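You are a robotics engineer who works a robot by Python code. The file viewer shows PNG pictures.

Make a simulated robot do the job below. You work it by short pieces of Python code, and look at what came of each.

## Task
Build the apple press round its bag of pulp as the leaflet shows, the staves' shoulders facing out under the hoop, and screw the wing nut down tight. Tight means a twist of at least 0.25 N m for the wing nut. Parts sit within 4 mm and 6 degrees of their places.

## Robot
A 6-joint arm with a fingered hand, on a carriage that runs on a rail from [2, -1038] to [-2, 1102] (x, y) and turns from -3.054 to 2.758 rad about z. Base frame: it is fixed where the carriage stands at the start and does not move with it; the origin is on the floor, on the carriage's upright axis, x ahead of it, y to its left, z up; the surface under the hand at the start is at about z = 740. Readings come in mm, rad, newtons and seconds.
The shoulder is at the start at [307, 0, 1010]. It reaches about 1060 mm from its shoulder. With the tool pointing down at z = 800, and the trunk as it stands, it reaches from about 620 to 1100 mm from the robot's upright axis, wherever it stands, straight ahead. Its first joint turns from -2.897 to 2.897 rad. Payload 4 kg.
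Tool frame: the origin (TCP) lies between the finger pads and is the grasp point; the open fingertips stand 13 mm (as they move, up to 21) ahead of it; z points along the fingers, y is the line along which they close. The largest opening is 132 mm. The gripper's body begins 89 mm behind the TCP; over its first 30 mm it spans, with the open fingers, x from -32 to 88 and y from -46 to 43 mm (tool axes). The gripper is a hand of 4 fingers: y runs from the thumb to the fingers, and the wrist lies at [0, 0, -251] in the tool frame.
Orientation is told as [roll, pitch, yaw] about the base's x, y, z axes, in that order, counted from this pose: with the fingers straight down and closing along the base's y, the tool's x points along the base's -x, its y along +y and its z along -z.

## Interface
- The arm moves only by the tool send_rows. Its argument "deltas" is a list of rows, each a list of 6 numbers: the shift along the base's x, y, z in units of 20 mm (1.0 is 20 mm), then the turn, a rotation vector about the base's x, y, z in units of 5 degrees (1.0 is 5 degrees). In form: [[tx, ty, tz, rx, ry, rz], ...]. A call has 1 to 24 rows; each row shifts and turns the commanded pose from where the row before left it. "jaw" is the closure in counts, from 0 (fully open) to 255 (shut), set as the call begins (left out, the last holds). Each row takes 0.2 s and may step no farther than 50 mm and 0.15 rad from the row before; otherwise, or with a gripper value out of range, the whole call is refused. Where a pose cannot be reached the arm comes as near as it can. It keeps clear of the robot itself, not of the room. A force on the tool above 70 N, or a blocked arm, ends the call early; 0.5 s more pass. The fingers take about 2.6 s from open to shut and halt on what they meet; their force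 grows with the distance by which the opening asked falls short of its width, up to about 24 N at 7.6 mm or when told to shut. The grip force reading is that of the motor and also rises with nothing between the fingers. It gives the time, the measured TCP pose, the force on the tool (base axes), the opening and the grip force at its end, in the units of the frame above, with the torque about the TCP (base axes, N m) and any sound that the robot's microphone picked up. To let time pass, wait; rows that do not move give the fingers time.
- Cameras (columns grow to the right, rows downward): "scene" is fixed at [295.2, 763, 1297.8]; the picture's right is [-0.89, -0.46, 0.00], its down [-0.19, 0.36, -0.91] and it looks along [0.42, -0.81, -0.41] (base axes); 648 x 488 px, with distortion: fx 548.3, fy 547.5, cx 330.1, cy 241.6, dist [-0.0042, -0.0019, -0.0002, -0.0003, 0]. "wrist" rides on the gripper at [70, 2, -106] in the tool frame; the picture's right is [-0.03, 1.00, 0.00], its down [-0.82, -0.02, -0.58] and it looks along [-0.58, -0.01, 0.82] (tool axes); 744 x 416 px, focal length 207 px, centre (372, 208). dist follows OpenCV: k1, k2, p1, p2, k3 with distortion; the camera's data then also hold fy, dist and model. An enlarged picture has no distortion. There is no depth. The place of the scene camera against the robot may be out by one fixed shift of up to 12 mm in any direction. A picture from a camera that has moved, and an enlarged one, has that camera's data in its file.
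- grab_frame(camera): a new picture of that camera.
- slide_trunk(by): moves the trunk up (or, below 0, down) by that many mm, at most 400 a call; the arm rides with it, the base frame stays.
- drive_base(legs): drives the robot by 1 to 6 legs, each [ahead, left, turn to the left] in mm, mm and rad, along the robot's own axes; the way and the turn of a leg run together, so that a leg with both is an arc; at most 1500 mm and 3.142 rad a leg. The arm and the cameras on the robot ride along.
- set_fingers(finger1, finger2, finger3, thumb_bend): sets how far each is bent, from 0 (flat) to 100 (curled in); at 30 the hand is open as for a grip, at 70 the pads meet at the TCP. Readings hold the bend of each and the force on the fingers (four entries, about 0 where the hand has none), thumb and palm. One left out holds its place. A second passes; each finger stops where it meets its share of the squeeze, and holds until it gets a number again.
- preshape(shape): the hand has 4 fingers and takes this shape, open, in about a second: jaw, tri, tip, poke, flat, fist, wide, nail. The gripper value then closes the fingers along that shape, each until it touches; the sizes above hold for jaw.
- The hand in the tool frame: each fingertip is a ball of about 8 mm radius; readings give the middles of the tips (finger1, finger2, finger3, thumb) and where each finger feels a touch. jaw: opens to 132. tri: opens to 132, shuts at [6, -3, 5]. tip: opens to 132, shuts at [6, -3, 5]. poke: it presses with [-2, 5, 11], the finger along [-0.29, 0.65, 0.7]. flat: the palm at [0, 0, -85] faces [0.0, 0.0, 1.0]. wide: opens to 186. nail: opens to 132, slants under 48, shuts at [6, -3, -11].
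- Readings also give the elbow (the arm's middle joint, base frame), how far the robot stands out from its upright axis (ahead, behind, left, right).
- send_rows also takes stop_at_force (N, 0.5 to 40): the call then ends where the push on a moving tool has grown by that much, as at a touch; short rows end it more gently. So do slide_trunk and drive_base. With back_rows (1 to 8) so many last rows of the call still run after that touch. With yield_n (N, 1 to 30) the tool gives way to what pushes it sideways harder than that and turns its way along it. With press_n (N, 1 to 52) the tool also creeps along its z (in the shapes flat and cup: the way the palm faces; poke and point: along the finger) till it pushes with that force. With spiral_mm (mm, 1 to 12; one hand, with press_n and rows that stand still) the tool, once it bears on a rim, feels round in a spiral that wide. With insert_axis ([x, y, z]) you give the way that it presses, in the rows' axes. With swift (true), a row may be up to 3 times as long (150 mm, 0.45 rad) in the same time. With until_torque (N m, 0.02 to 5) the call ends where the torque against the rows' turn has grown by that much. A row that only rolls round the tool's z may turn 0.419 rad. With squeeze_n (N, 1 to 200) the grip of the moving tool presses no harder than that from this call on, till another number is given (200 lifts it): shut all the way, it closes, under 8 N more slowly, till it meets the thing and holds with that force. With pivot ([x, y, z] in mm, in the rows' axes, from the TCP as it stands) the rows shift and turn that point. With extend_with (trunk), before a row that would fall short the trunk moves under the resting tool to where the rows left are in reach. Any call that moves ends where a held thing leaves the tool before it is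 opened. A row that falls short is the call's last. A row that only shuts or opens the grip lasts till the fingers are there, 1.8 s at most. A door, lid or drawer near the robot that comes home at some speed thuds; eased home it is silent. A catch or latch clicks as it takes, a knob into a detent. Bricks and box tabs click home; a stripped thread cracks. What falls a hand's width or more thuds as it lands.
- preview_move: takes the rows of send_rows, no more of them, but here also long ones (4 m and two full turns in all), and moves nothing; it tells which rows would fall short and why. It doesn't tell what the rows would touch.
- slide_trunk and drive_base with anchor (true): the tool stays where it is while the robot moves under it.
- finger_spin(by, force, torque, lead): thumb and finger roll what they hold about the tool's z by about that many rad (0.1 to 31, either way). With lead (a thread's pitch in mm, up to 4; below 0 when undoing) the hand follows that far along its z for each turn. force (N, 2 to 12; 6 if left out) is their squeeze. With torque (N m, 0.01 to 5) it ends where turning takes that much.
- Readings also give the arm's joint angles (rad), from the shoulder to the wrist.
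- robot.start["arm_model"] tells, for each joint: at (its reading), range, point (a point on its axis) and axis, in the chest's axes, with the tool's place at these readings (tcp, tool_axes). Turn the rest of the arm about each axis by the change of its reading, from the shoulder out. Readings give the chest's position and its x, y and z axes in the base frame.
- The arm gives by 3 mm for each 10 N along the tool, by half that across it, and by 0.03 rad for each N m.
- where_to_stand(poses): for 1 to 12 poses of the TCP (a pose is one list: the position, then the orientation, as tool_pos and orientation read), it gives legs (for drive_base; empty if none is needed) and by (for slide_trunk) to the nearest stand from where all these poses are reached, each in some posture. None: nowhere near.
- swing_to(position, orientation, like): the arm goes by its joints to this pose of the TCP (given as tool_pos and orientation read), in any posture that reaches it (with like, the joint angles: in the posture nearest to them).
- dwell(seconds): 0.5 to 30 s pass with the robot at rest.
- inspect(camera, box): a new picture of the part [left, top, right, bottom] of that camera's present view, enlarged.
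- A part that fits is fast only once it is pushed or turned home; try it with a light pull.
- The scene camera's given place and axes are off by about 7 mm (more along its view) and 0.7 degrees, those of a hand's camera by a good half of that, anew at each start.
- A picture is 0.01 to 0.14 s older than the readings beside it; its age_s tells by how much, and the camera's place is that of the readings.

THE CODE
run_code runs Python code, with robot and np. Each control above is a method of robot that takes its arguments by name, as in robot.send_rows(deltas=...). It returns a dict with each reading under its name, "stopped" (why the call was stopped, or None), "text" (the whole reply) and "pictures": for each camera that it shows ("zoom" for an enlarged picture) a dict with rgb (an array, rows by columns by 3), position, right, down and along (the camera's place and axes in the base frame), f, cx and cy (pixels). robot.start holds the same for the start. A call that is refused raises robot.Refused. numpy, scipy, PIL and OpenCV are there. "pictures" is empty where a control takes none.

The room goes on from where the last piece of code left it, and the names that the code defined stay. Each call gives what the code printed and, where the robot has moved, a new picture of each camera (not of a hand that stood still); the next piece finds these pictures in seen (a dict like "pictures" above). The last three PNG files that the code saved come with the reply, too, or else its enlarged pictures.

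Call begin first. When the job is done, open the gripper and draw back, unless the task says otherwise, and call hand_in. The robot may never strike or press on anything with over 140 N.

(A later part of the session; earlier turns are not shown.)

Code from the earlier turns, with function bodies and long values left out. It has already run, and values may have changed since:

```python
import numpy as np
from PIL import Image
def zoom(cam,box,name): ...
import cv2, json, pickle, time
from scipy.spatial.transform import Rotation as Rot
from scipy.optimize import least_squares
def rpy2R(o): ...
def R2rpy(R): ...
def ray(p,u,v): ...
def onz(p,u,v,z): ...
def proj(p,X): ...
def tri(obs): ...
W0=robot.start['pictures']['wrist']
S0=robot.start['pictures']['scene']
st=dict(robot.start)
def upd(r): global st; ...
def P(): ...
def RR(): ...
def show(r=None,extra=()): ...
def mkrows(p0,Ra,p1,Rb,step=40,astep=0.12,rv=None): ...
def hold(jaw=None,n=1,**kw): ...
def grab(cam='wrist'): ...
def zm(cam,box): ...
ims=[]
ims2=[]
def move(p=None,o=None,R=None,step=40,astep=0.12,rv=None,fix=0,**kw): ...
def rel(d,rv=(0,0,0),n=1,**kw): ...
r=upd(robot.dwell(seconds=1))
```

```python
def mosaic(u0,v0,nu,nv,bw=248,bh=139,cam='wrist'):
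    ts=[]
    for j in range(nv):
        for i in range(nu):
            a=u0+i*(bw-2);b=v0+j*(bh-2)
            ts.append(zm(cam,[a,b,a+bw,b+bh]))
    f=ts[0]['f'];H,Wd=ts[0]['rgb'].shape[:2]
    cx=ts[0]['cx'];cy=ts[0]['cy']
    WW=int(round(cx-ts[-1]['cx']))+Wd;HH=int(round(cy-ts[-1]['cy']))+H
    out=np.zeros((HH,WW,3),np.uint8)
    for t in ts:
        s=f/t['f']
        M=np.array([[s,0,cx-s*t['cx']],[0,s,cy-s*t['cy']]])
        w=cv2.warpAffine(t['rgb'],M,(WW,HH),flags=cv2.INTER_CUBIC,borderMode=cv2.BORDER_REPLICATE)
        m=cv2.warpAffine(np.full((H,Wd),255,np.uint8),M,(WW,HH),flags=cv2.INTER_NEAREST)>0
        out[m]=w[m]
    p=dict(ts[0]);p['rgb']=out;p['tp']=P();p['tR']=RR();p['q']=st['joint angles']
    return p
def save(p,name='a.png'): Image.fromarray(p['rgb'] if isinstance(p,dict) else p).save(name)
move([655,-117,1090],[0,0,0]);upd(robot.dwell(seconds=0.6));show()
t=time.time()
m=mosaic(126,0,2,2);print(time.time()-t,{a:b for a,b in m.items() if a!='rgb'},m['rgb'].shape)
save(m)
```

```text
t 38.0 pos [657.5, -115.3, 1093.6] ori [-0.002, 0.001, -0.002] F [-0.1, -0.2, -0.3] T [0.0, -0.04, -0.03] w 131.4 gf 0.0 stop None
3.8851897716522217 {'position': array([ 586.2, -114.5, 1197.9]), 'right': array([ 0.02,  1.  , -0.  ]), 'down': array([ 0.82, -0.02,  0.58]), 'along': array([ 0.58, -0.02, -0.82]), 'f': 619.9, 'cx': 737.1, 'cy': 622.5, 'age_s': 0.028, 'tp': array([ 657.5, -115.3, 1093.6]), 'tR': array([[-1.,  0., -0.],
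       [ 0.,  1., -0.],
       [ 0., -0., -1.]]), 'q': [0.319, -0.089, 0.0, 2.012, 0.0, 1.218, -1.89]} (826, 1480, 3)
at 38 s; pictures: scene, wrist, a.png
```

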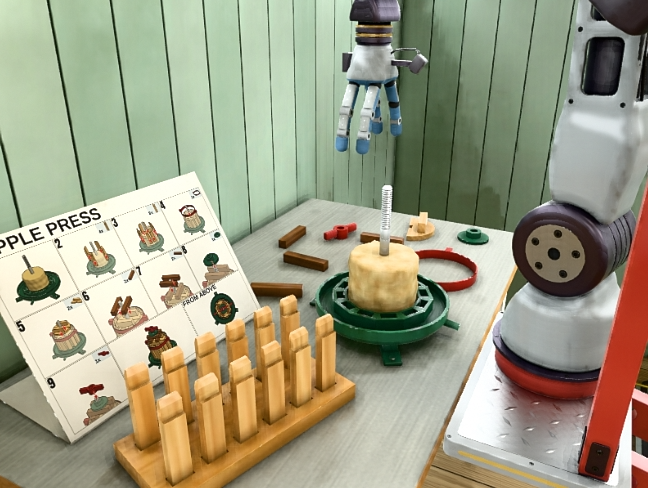

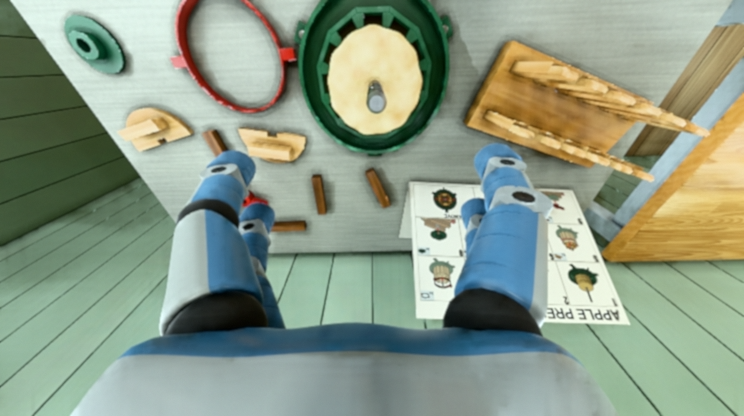

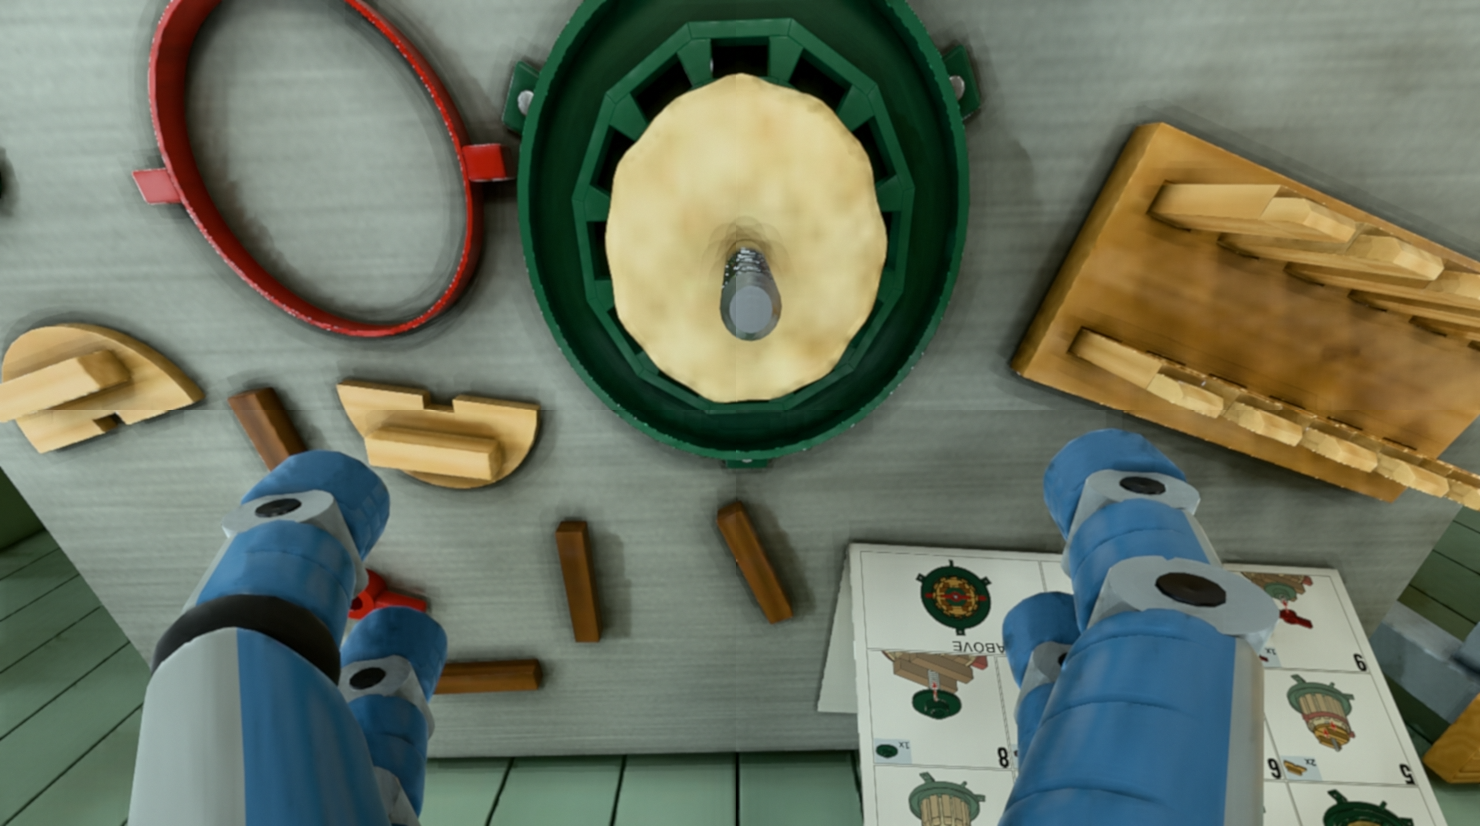

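```python
def Ry_(yaw): return rpy2R([0,0,yaw])
def yawnow():
    q=st['joint angles']; y0=st['orientation'][2]
    est=-(q[0]+0.279)-(q[6]+1.292)+st['robot x, y, heading'][2]
    return y0+2*np.pi*round((est-y0)/(2*np.pi))
def go(p,yaw=None,settle=0.5,fix=0,**kw):
    y0=yawnow()
    if yaw is None: yaw=y0
    # yaw part, then remaining tilt error
    Rz=Rot.from_rotvec([0,0,yaw-y0]).as_matrix()
    e=Rot.from_matrix(Ry_(y0)@RR().T).as_rotvec()
    p=np.array(p,float)
    step=kw.pop('step',40);astep=kw.pop('astep',0.14)
    n=max(1,int(np.ceil(np.linalg.norm(p-P())/step)),int(np.ceil((abs(yaw-y0))/astep)))
    rows=[list(map(float,np.r_[(p-P())/n/20,0,0,np.degrees(yaw-y0)/n/5])) for _ in range(n)]
    if np.linalg.norm(e)>0.006:
        k=int(np.ceil(np.linalg.norm(e)/0.12))
        rows=[list(map(float,np.r_[0,0,0,np.degrees(e)/k/5]))]*k+rows
    while rows:
        r=upd(robot.send_rows(deltas=rows[:24],**kw)); rows=rows[24:]
        if r['stopped']: print('STOP',r['stopped']); return r
    if settle: upd(robot.dwell(seconds=settle))
    return st
views=[m]
for yaw in (0.8,0,-0.8,-1.6,-2.4,-3.2,-4.0,-4.7):
    go([615,-117,1075],yaw); show()
    views.append(mosaic(126,0,2,2))
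save(views[1],'a.png');save(views[4],'b.png');save(views[6],'c.png')
```

```text
t 40.2 pos [615.9, -115.5, 1073.8] ori [-0.001, -0.005, 0.805] F [0.8, 0.1, 0.2] T [0.0, 0.01, 0.03] w 131.4 gf 0.1 stop None
t 42.4 pos [614.1, -117.5, 1072.6] ori [-0.001, -0.003, 0.0] F [0.0, 0.0, 0.3] T [0.03, 0.0, -0.01] w 131.4 gf 0.1 stop None
t 44.5 pos [616.1, -116.7, 1075.9] ori [-0.001, -0.003, -0.798] F [-0.3, -0.1, -0.6] T [0.0, 0.0, 0.0] w 131.4 gf 0.0 stop None
t 46.7 pos [615.3, -117.1, 1075.2] ori [0.002, -0.002, -1.606] F [-0.8, 0.1, 0.4] T [-0.02, -0.01, 0.0] w 131.4 gf 0.0 stop None
t 48.7 pos [614.8, -115.5, 1076.1] ori [-0.001, -0.003, -2.395] F [-0.5, 0.7, -0.3] T [-0.04, 0.01, 0.01] w 131.4 gf 0.1 stop None
t 50.9 pos [614.4, -118.6, 1074.7] ori [-0.001, -0.003, 3.084] F [-0.9, -0.2, -0.5] T [-0.01, 0.0, 0.02] w 131.4 gf 0.0 stop None
t 52.9 pos [614.2, -117.1, 1075.8] ori [-0.002, -0.002, 2.282] F [-0.7, 0.4, 0.9] T [0.0, -0.01, 0.01] w 131.4 gf 0.0 stop None
t 54.8 pos [617.5, -115.5, 1072.7] ori [-0.003, -0.003, 1.583] F [0.1, -0.1, 0.1] T [0.01, 0.01, 0.01] w 131.4 gf 0.0 stop None
at 55 s; pictures: scene, wrist, a.png, b.png, c.png
```

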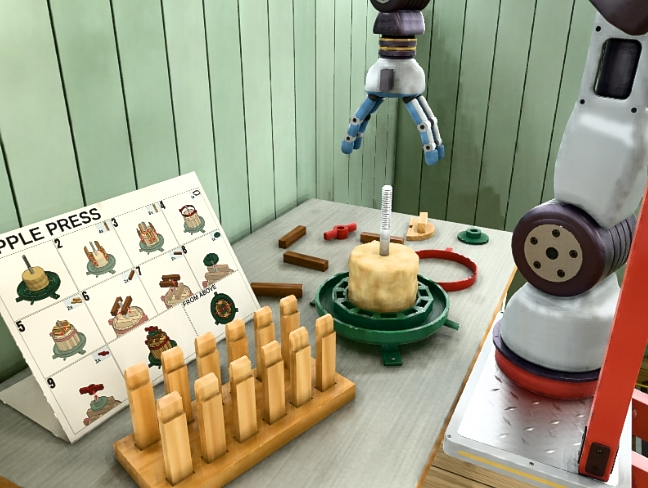

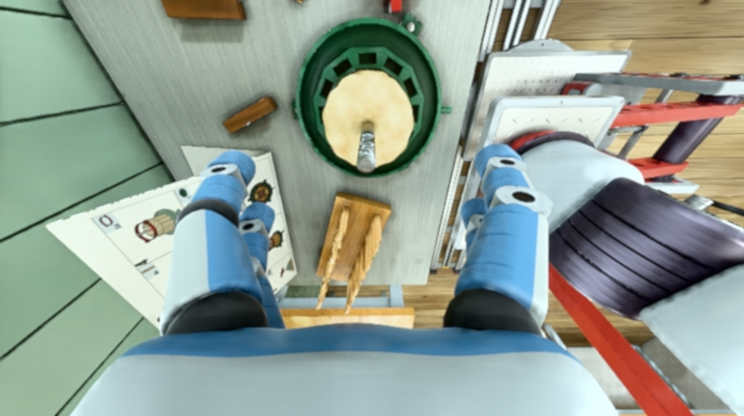

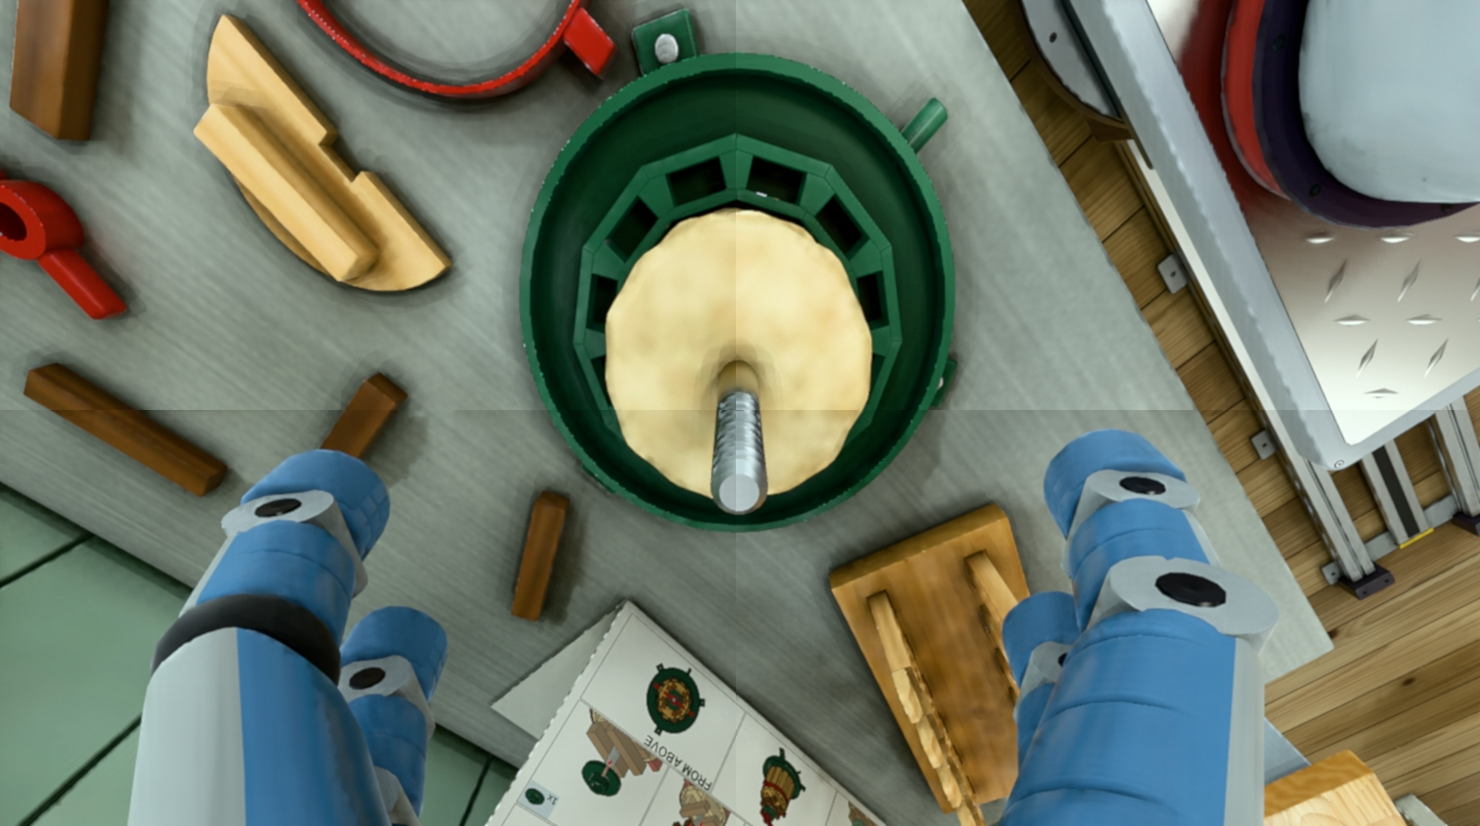

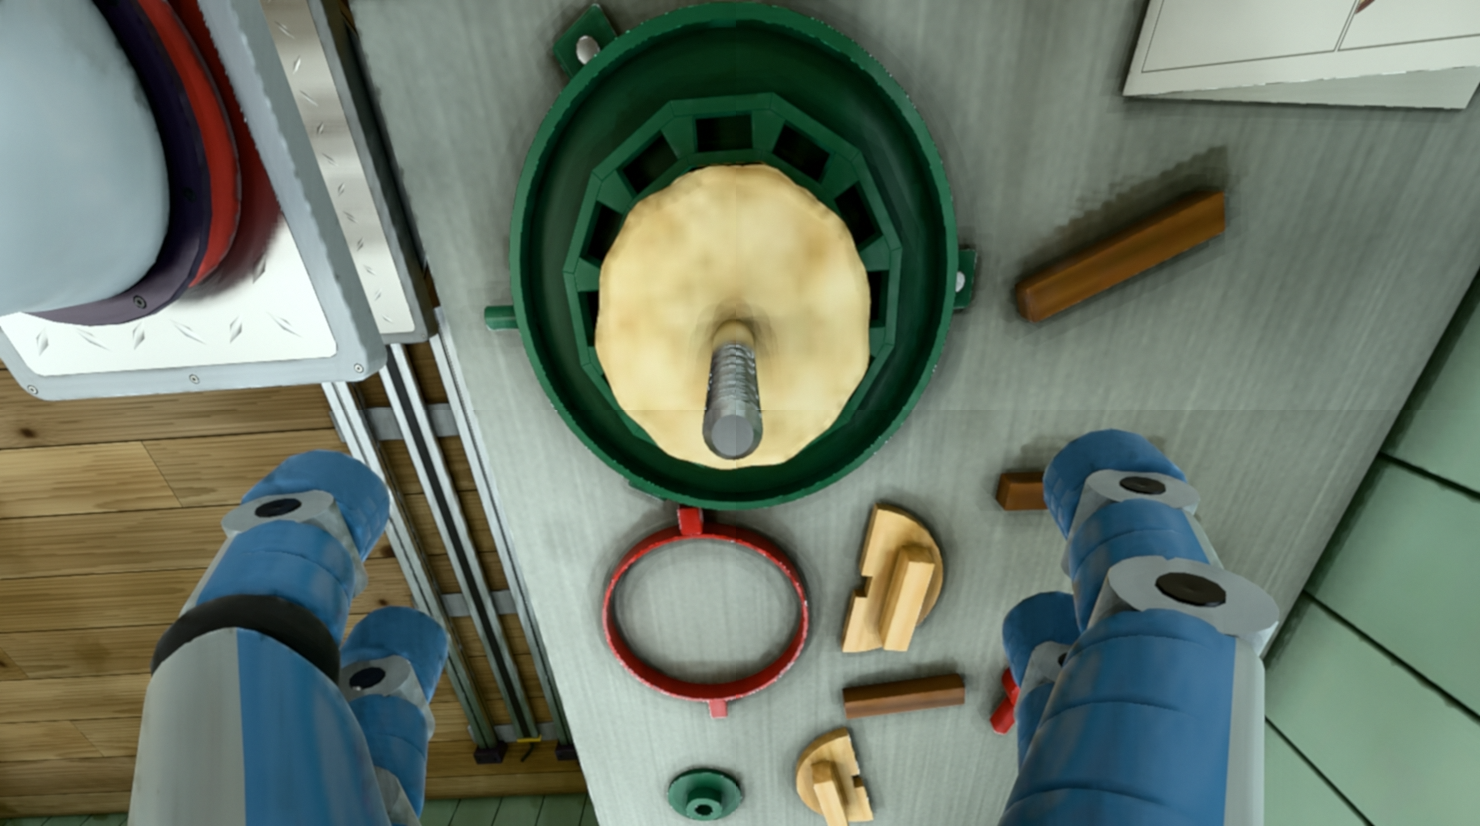

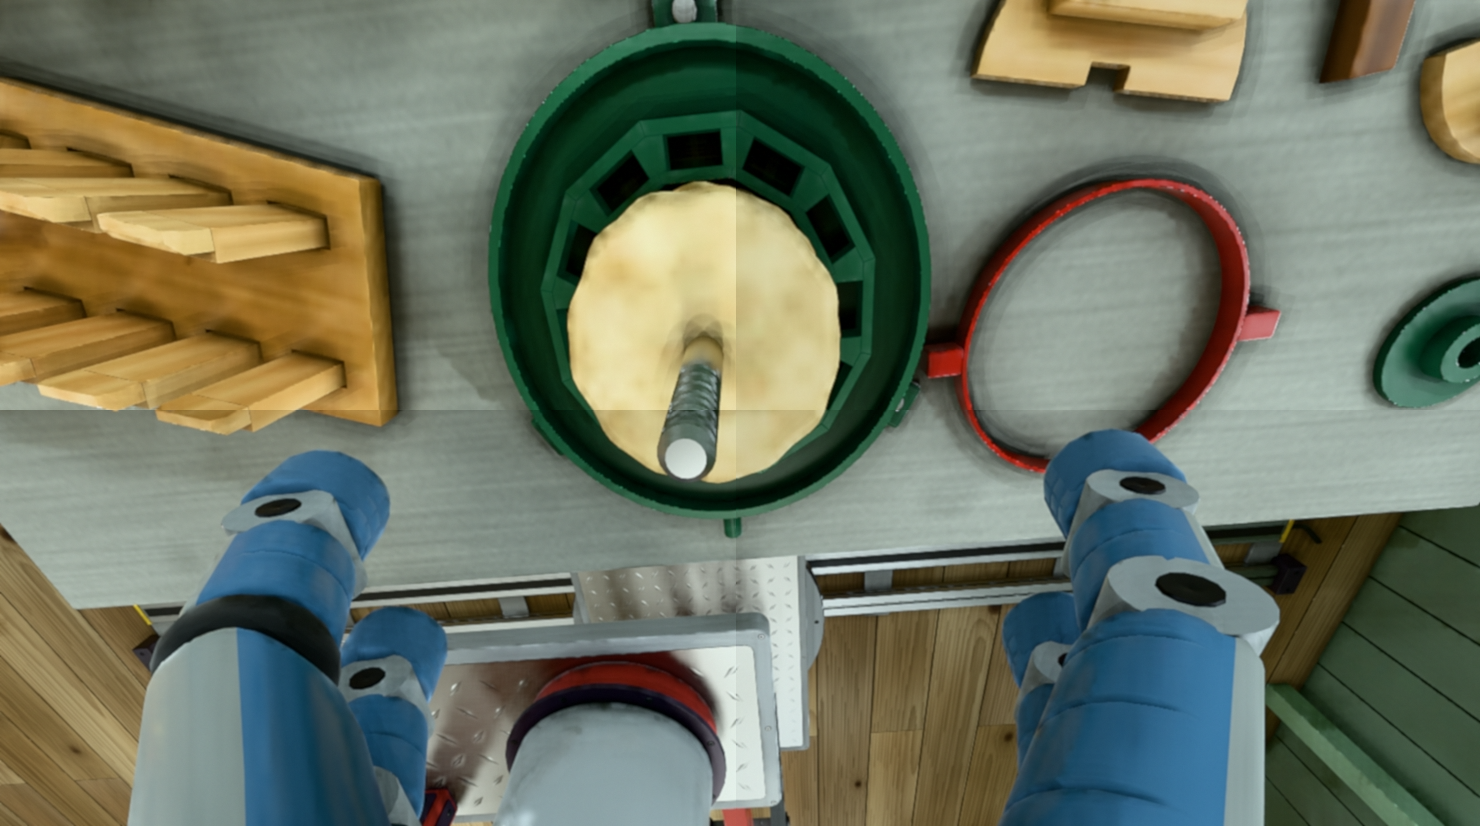

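```python
for p,yaw in (([690,-330,1060],-3.14),([690,-330,1060],-1.57),([700,-450,1000],-1.0),([700,-450,1000],0.0),([780,-450,1000],0.0),([760,-250,1060],0.0),([720,-50,1075],0),([680,180,1000],0),([680,300,1000],0),([660,230,1000],-1.57),([660,230,1000],-3.14)):
    if yaw==-1.0 : go([700,-450,1060],-1.0,settle=0)
    if p[1]==180: go([680,180,1075],0,settle=0)
    go(p,yaw); show()
    views.append(mosaic(126,0,2,2))
save(views[12],'a.png');save(views[16],'b.png');save(views[18],'c.png')
```

```text
t 58.1 pos [688.5, -331.6, 1060.4] ori [-0.003, 0.001, 3.138] F [-0.4, -0.3, -0.1] T [0.03, -0.02, -0.03] w 131.4 gf 0.1 stop None
t 61.5 pos [688.9, -329.2, 1058.8] ori [0.003, 0.0, -1.571] F [0.1, -0.9, -0.6] T [0.01, -0.03, -0.01] w 131.4 gf 0.1 stop None
t 64.1 pos [700.8, -448.5, 1000.9] ori [-0.002, 0.002, -0.999] F [0.2, 0.5, -0.5] T [0.02, 0.02, 0.02] w 131.4 gf 0.2 stop None
t 66.6 pos [699.6, -450.2, 1002.1] ori [0.0, 0.002, 0.001] F [0.1, 0.6, -0.1] T [-0.02, 0.02, -0.02] w 131.4 gf 0.1 stop None
t 68.2 pos [778.1, -450.1, 997.3] ori [0.0, 0.002, 0.001] F [0.0, 0.2, -0.1] T [0.01, 0.01, -0.01] w 131.4 gf 0.0 stop None
t 70.2 pos [763.0, -249.6, 1063.4] ori [-0.002, 0.002, 0.001] F [0.5, 0.6, 0.4] T [0.0, -0.01, 0.01] w 131.4 gf 0.0 stop None
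t 72.4 pos [716.0, -52.4, 1076.5] ori [0.001, 0.003, 0.0] F [-0.7, -0.2, 0.2] T [-0.01, 0.01, -0.06] w 131.4 gf 0.0 stop None
t 75.4 pos [680.7, 180.1, 1002.7] ori [0.001, 0.003, 0.0] F [0.3, -0.3, 0.4] T [-0.04, -0.03, 0.02] w 131.4 gf 0.1 stop None
t 76.8 pos [678.6, 302.0, 998.3] ori [0.0, 0.003, -0.002] F [0.1, 0.1, -0.5] T [-0.01, 0.01, 0.04] w 131.4 gf 0.1 stop None
t 80.1 pos [660.4, 231.2, 1002.3] ori [0.004, -0.001, -1.569] F [0.2, 0.6, -0.1] T [-0.02, -0.02, 0.02] w 131.4 gf 0.0 stop None
t 83.5 pos [661.2, 230.1, 999.9] ori [0.001, -0.002, 3.137] F [0.2, 0.0, 0.4] T [-0.01, 0.0, -0.01] w 131.4 gf 0.1 stop None
at 83 s; pictures: scene, wrist, a.png, b.png, c.png
```

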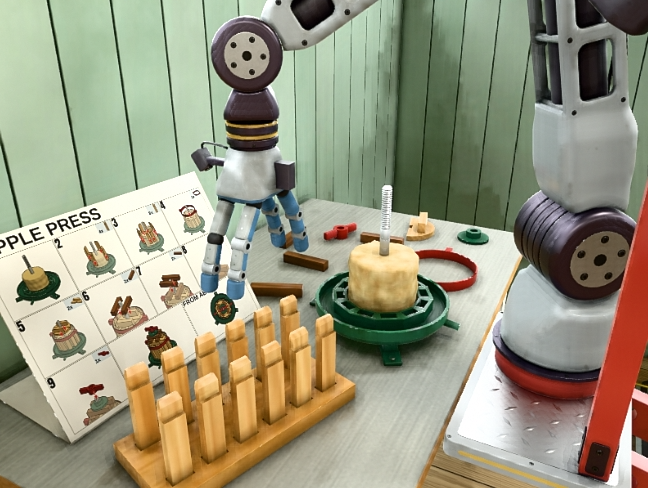

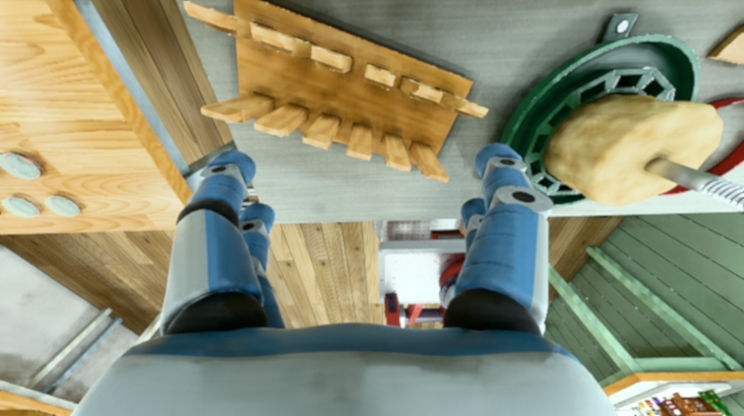

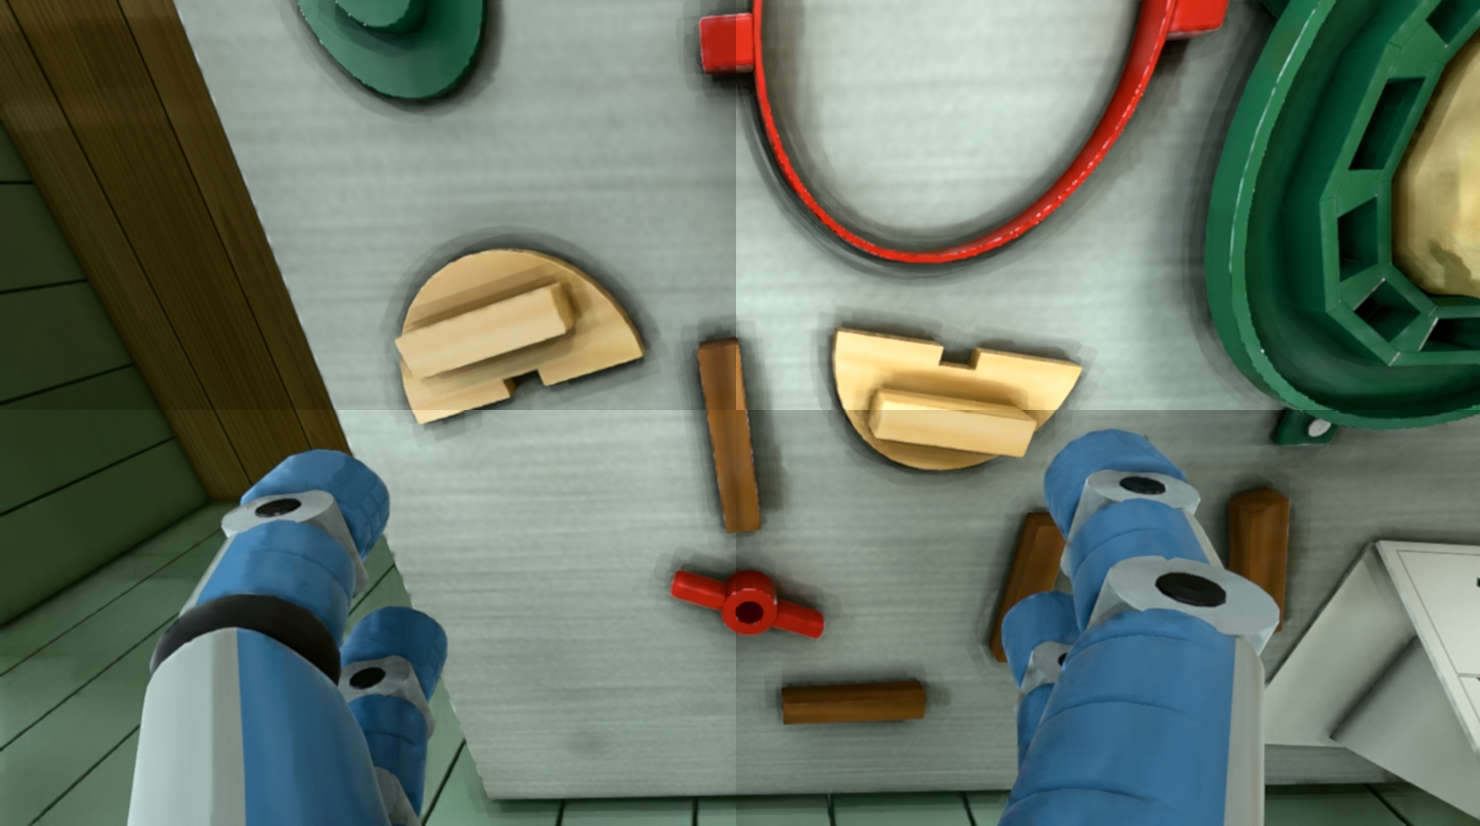

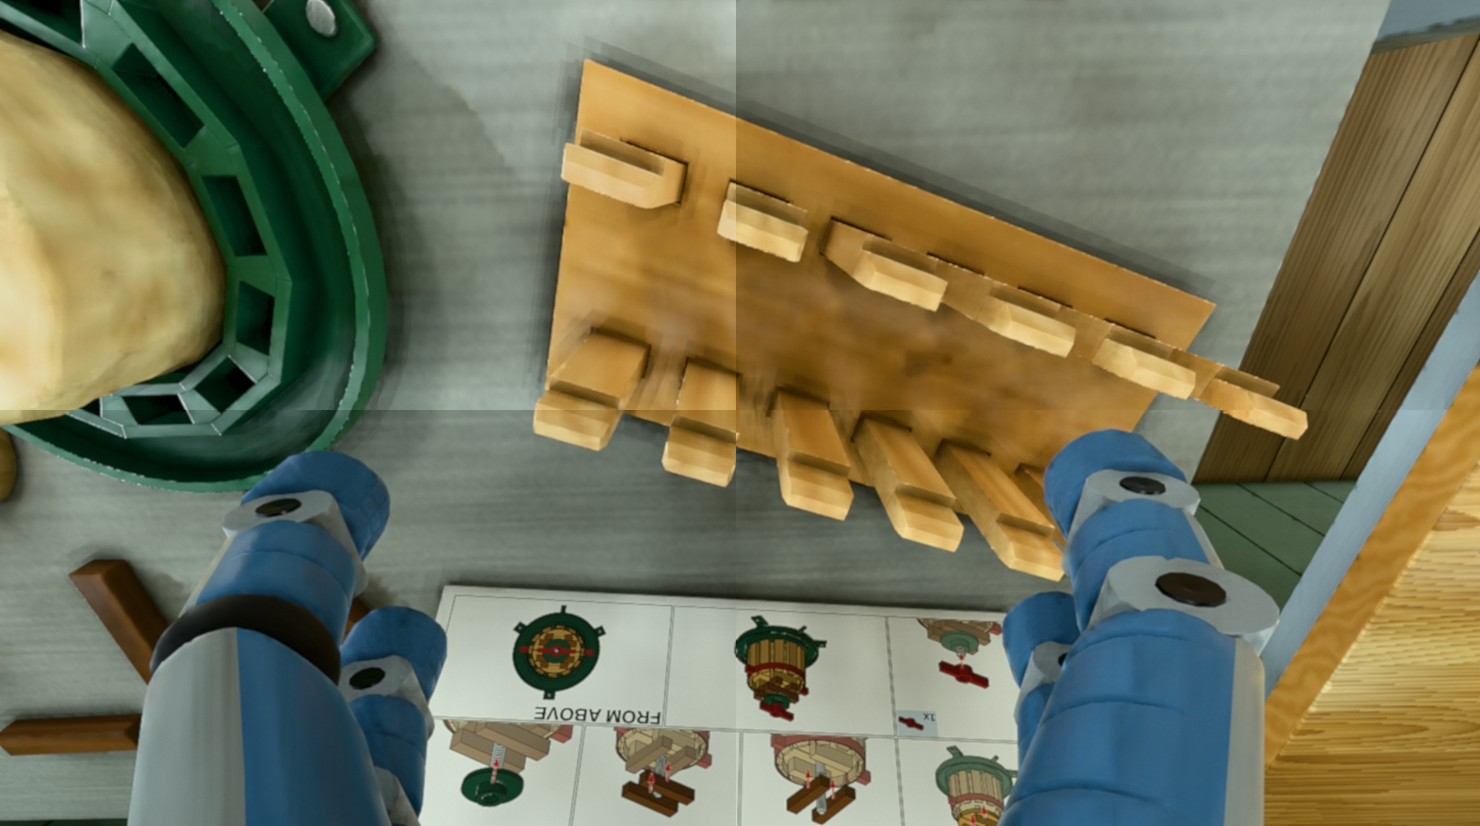

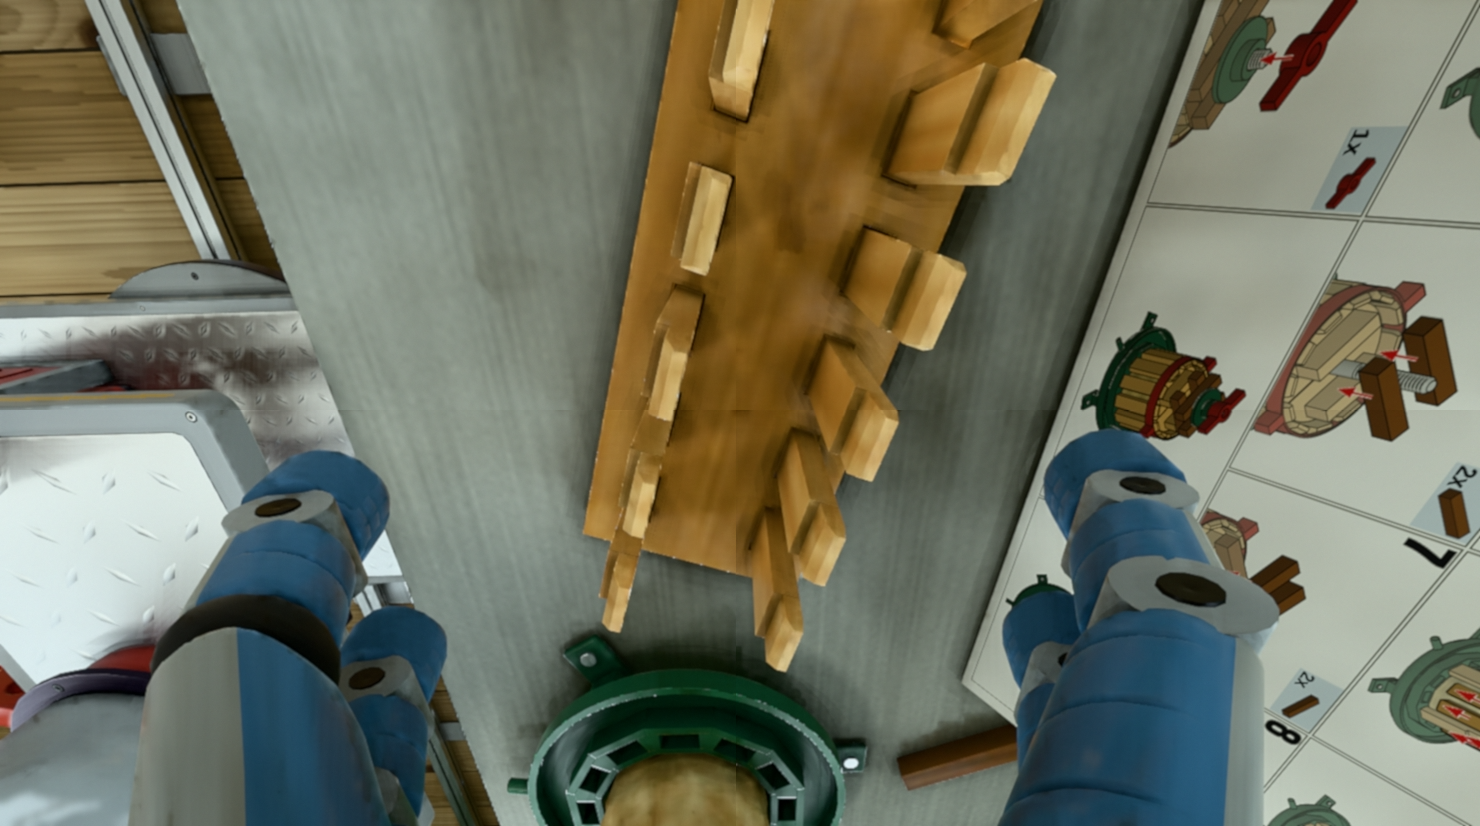

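```python
pickle.dump(views,open('views.pkl','wb'))
def Cm(p): return np.stack([p['right'],p['down'],p['along']],1)
def orth(M):
    U,S,Vt=np.linalg.svd(M);return U@Vt
# nominal camera in the tool frame
cts=[v['tR'].T@(v['position']-v['tp']) for v in views]
Rts=[v['tR'].T@Cm(v) for v in views]
ct0=np.mean(cts,0);Rt0=orth(np.mean(Rts,0));print(ct0,np.std(cts,0));print(np.round(Rt0,4).tolist())
# hand mask
stack=np.stack([cv2.cvtColor(v['rgb'],cv2.COLOR_RGB2HSV) for v in views])
blue=((stack[...,0]>90)&(stack[...,0]<115)&(stack[...,1]>90)).mean(0)>0.6
hm=np.zeros(blue.shape,np.uint8)
cv2.fillPoly(hm,[np.array([[240,440],[400,440],[460,600],[450,826],[120,826],[140,620]]),np.array([[1030,420],[1200,420],[1290,600],[1280,826],[990,826],[990,590]])],255)
hm[405:416,:]=255;hm[:,731:742]=255
def topview(p,z,x0,x1,y0,y1,s=2.0,img=None,interp=cv2.INTER_LINEAR):
    # picture: up=+x, right=-y
    xs=x1-np.arange(int((x1-x0)*s))/s; ys=y1-np.arange(int((y1-y0)*s))/s
    X=np.stack(np.broadcast_arrays(xs[:,None],ys[None,:],z),-1)
    uv=proj(p,X).astype(np.float32)
    dep=(X-p['position'])@p['along']; uv[dep<10]=-100
    return cv2.remap(p['rgb'] if img is None else img,uv[...,0],uv[...,1],interp)
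sift=cv2.SIFT_create(contrastThreshold=0.015)
feats=[]
for v in views:
    tv=topview(v,760,430,1050,-650,450,1.6); mk=topview(v,760,430,1050,-650,450,1.6,img=255-hm)
    mk=cv2.erode((mk>250).astype(np.uint8)*255,np.ones((9,9),np.uint8))
    k,d=sift.detectAndCompute(cv2.cvtColor(tv,cv2.COLOR_RGB2GRAY),mk)
    pts=np.array([a.pt for a in k])
    X=np.c_[1050-pts[:,1]/1.6,450-pts[:,0]/1.6,np.full(len(pts),760.)]
    feats.append((proj(v,X),d,X,np.array([a.angle for a in k]),np.array([a.size for a in k])))
print([len(f[0]) for f in feats])
def rays(p,uv):
    d=np.c_[(uv[:,0]-p['cx'])/p['f'],(uv[:,1]-p['cy'])/p['f'],np.ones(len(uv))]@Cm(p).T
    return d/np.linalg.norm(d,axis=1)[:,None]
bf=cv2.BFMatcher();pairs=[]
for i in range(len(views)):
    for j in range(i+1,len(views)):
        ms=bf.knnMatch(feats[i][1],feats[j][1],k=2)
        g=np.array([(a.queryIdx,a.trainIdx) for a,b in ms if a.distance<0.75*b.distance])
        if len(g)==0: continue
        da=np.abs((feats[i][3][g[:,0]]-feats[j][3][g[:,1]]+180)%360-180)
        g=g[(da<20)&(feats[i][4][g[:,0]]<14)]
        if len(g)==0: continue
        d1=rays(views[i],feats[i][0][g[:,0]]);d2=rays(views[j],feats[j][0][g[:,1]])
        n=np.cross(d1,d2);n/=np.linalg.norm(n,axis=1)[:,None]
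        e=n@(views[j]['position']-views[i]['position'])
        ok=(np.abs(e)<14)&(np.linalg.norm(feats[i][2][g[:,0]]-feats[j][2][g[:,1]],axis=1)<150)
        for a,b in g[ok]: pairs.append((i,a,j,b))
print(len(pairs))
```

```text
[  69.84    1.74 -105.34] [1.09 1.26 0.89]
[[-0.0255, -0.8157, -0.5779], [0.9997, -0.021, -0.0146], [-0.0002, -0.5781, 0.816]]
[1625, 1549, 1618, 1346, 1008, 921, 1125, 1572, 919, 1049, 803, 651, 914, 635, 1311, 1790, 1972, 1661, 1370, 1013]
4205
at 83 s; pictures: none, as the robot has not moved
```

```python
pa=np.array(pairs)
UV1=np.array([feats[i][0][a] for i,a,j,b in pairs]);UV2=np.array([feats[j][0][b] for i,a,j,b in pairs])
I=pa[:,0];J=pa[:,2]
def camd(v,uv): 
    d=np.c_[(uv[:,0]-v['cx'])/v['f'],(uv[:,1]-v['cy'])/v['f'],np.ones(len(uv))];return d/np.linalg.norm(d,axis=1)[:,None]
D1=camd(views[0],UV1);D2=camd(views[0],UV2)
NV=len(views)
Pos0=np.array([v['position'] for v in views]);C0=np.array([orth(Cm(v)) for v in views])
def poses(x):
    dt=x[:3];dr=Rot.from_rotvec(x[3:6]/1000).as_matrix()
    e=x[6:].reshape(NV,6)
    pos=Pos0+C0@dt+e[:,:3]
    C=Rot.from_rotvec(e[:,3:]/1000).as_matrix()@C0@dr
    return pos,C
def geo(x):
    pos,C=poses(x)
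    a=np.einsum('nij,nj->ni',C[I],D1);b=np.einsum('nij,nj->ni',C[J],D2)
    t=pos[J]-pos[I]
    n=np.cross(a,b)
    num=np.einsum('ni,ni->n',n,t)
    den=np.sqrt((np.cross(t,a)**2).sum(1)+(np.cross(t,b)**2).sum(1))
    return num/den*620
def res(x,w):
    e=x[6:].reshape(NV,6)
    g=geo(x)*w/0.5
    return np.r_[g,e[:,:3].ravel()/1.0,e[:,3:].ravel()/2.0,x[:3]/5,x[3:6]/8]
x=np.zeros(6+6*NV)
for sc in (8,4,2,1,0.7,0.7):
    g=geo(x);w=1/np.sqrt(1+(g/sc)**2)**1.5*0.5
    x=least_squares(res,x,args=(w,),max_nfev=5).x
    print(sc,np.median(np.abs(geo(x))),x[:6])
print(x[6:].reshape(NV,6))
pos,C=poses(x)
print(np.array([v['tR'].T@(pos[i]-v['tp']) for i,v in enumerate(views)]))
```

```text
8 0.3483407675500373 [ 3.1   1.26  0.89 -0.06  1.82  0.58]
4 0.2409865089570111 [3.83 1.42 1.08 0.04 1.15 0.58]
2 0.2195440962367869 [ 3.91  1.33  1.1  -0.2   0.97  0.83]
1 0.21117926463666575 [ 3.86  1.3   1.03 -0.41  1.08  0.92]
0.7 0.21010708973805073 [ 3.84  1.29  0.98 -0.52  1.13  0.96]
0.7 0.2089344408712606 [ 3.84  1.29  0.97 -0.57  1.14  0.97]
[[ 0.94 -0.25 -0.08  1.85 -0.48 -1.26]
 [-0.41 -0.37  0.49 -0.91 -0.68  0.62]
 [-0.03  0.67 -0.21  0.99 -0.05 -0.88]
 [-0.18  0.55 -0.69 -0.42  0.74 -0.1 ]
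 [ 0.31 -0.29 -0.16 -0.28  0.11  1.81]
 [ 0.06  0.47 -0.18  0.69 -0.08 -0.16]
 [-0.22 -0.81  0.94 -0.05  1.42  0.58]
 [-0.33  0.36  0.07 -0.28 -0.15  0.43]
 [ 0.41  0.13  0.32 -0.69 -0.72 -0.5 ]
 [-0.41  0.21 -0.45  0.79  0.08  0.67]
 [ 0.59  0.25 -0.12 -0.42 -0.97 -0.02]
 [-0.15  0.24 -0.14 -0.05  0.1  -0.43]
 [-0.18 -0.23  0.6  -0.04  1.14  0.09]
 [-0.21 -0.35 -0.34 -0.51 -0.06 -0.  ]
 [ 0.53  0.34  0.58 -0.02 -1.2  -0.68]
 [-0.34 -0.97 -0.14  0.71  0.49 -0.81]
 [-0.1  -0.18 -0.3  -0.12 -0.33 -0.08]
 [-0.2   0.48 -0.75  0.81  0.44  0.69]
 [-0.34 -0.4   0.3  -0.46  0.88 -0.14]
 [ 0.26  0.13  0.26 -0.25 -0.74  0.14]]
[[  68.78    4.01 -104.11]
 [  69.3     4.57 -106.42]
 [  67.01    5.27 -106.06]
 [  68.23    5.19 -105.88]
 [  68.57    5.04 -104.63]
 [  67.47    6.72 -105.2 ]
 [  68.45    5.06 -105.51]
 [  68.53    4.92 -104.47]
 [  68.9     7.64 -106.11]
 [  67.59    7.92 -106.14]
 [  66.75    5.59 -105.73]
 [  68.19    5.69 -105.19]
 [  68.98    4.14 -104.92]
 [  66.42    3.92 -106.48]
 [  70.07    5.11 -104.7 ]
 [  68.85    6.04 -104.99]
 [  68.61    6.33 -105.53]
 [  67.52    5.25 -105.  ]
 [  67.4     6.11 -104.22]
 [  66.95    6.55 -104.64]]
at 83 s; pictures: none, as the robot has not moved
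```

```python
w=1/np.sqrt(1+(geo(x)/0.7)**2)**1.5
def res6(y): return np.r_[geo(np.r_[y,np.zeros(6*NV)])*w/0.3,y[:3]/5,y[3:]/8]
s=least_squares(res6,x[:6]);y6=s.x
g=geo(np.r_[y6,np.zeros(6*NV)]);print(y6,np.median(np.abs(g)),np.sqrt(np.diag(np.linalg.inv(s.jac.T@s.jac))))
print([ (i,round(float(np.median(np.abs(g[(I==i)|(J==i)]))),2)) for i in range(NV)])
print(views[3]['position'].tolist(),views[3]['right'].tolist())
```

```text
[  3.76  27.98 -36.05  -0.23   1.54   1.12] 0.7616539469566991 [0.03 1.46 2.06 0.08 0.05 0.04]
[(0, 0.72), (1, 0.65), (2, 0.55), (3, 0.96), (4, 0.87), (5, 0.79), (6, 1.24), (7, 0.74), (8, 0.9), (9, 0.64), (10, 0.89), (11, 0.87), (12, 0.67), (13, 0.81), (14, 0.87), (15, 0.79), (16, 0.62), (17, 0.79), (18, 1.07), (19, 0.97)]
[568.3, -65.9, 1182.3] [0.7344, 0.6787, -0.0003]
at 83 s; pictures: none, as the robot has not moved
```

```python
PosB=np.array([v['tp']+v['tR']@ct0 for v in views]);CB=np.array([v['tR']@Rt0 for v in views])
print('rot diff between readings (mrad)',np.std([Rot.from_matrix(CB[i]@C0[i].T).as_rotvec()*1000 for i in range(NV)],0))
def res2(x,w):
    e=x[6:].reshape(NV,6)
    eb=np.c_[(PosB-Pos0),[Rot.from_matrix(CB[i]@C0[i].T).as_rotvec()*1000 for i in range(NV)]]
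    e=e-eb/2
    return np.r_[geo(x)*w/0.3,e[:,:3].ravel()/2.0,e[:,3:].ravel()/4.0,x[:3]/5,x[3:6]/8]
w=1/np.sqrt(1+(geo(x)/0.7)**2)**1.5
x2=least_squares(res2,x,args=(w,),max_nfev=10).x
e=x2[6:].reshape(NV,6);eb=np.c_[(PosB-Pos0),[Rot.from_matrix(CB[i]@C0[i].T).as_rotvec()*1000 for i in range(NV)]]
print(x2[:6],np.median(np.abs(geo(x2))));print('vs picture',e.std(0),'vs tool',(e-eb).std(0),'vs mean',(e-eb/2).std(0))
pos,C=poses(x2)
V=[]
for i,v in enumerate(views):
    p=dict(v);p['position']=pos[i];p['right'],p['down'],p['along']=C[i].T;V.append(p)
# triangulated points
a=np.einsum('nij,nj->ni',C[I],D1);b=np.einsum('nij,nj->ni',C[J],D2);t=pos[J]-pos[I]
ab=(a*b).sum(1);s1=((t*a).sum(1)-ab*(t*b).sum(1))/(1-ab**2)
XP=pos[I]+a*s1[:,None];ok=(np.abs(geo(x2))<0.5)&(ab<0.98)
h,ed=np.histogram(XP[ok,2],bins=np.arange(730,880,2));print([(int(a),int(b)) for a,b in zip(ed,h) if b>8])
def gain(im,g=0.6): return (255*(im/255.)**g).astype(np.uint8)
ims=[gain(topview(V[i],780,515,735,-225,-5,3)) for i in (2,4,6,8)]
save(np.vstack([np.hstack(ims[:2]),np.hstack(ims[2:])]))
```

```text
rot diff between readings (mrad) [1.15 1.22 1.46]
[ 3.96  1.37  0.99 -0.31  0.89  1.22] 0.2004537474401396
vs picture [0.57 0.65 0.55 1.03 1.26 0.71] vs tool [0.93 0.8  0.7  1.11 1.36 1.23] vs mean [0.52 0.52 0.44 0.9  1.16 0.68]
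[(732, 218), (734, 320), (736, 14), (740, 13), (742, 9), (744, 14), (746, 55), (748, 48), (750, 24), (752, 17), (754, 12), (756, 15), (758, 22), (760, 25), (762, 38), (764, 14), (766, 12), (768, 9), (770, 17), (776, 10), (782, 10), (784, 10), (786, 11), (788, 12), (790, 22), (792, 19), (812, 11), (814, 23), (816, 20), (818, 17), (822, 17), (824, 28), (826, 19), (828, 27), (830, 33), (832, 19), (834, 23), (836, 13), (838, 12), (840, 22), (842, 13), (844, 13), (874, 17)]
at 83 s; pictures: a.png
```

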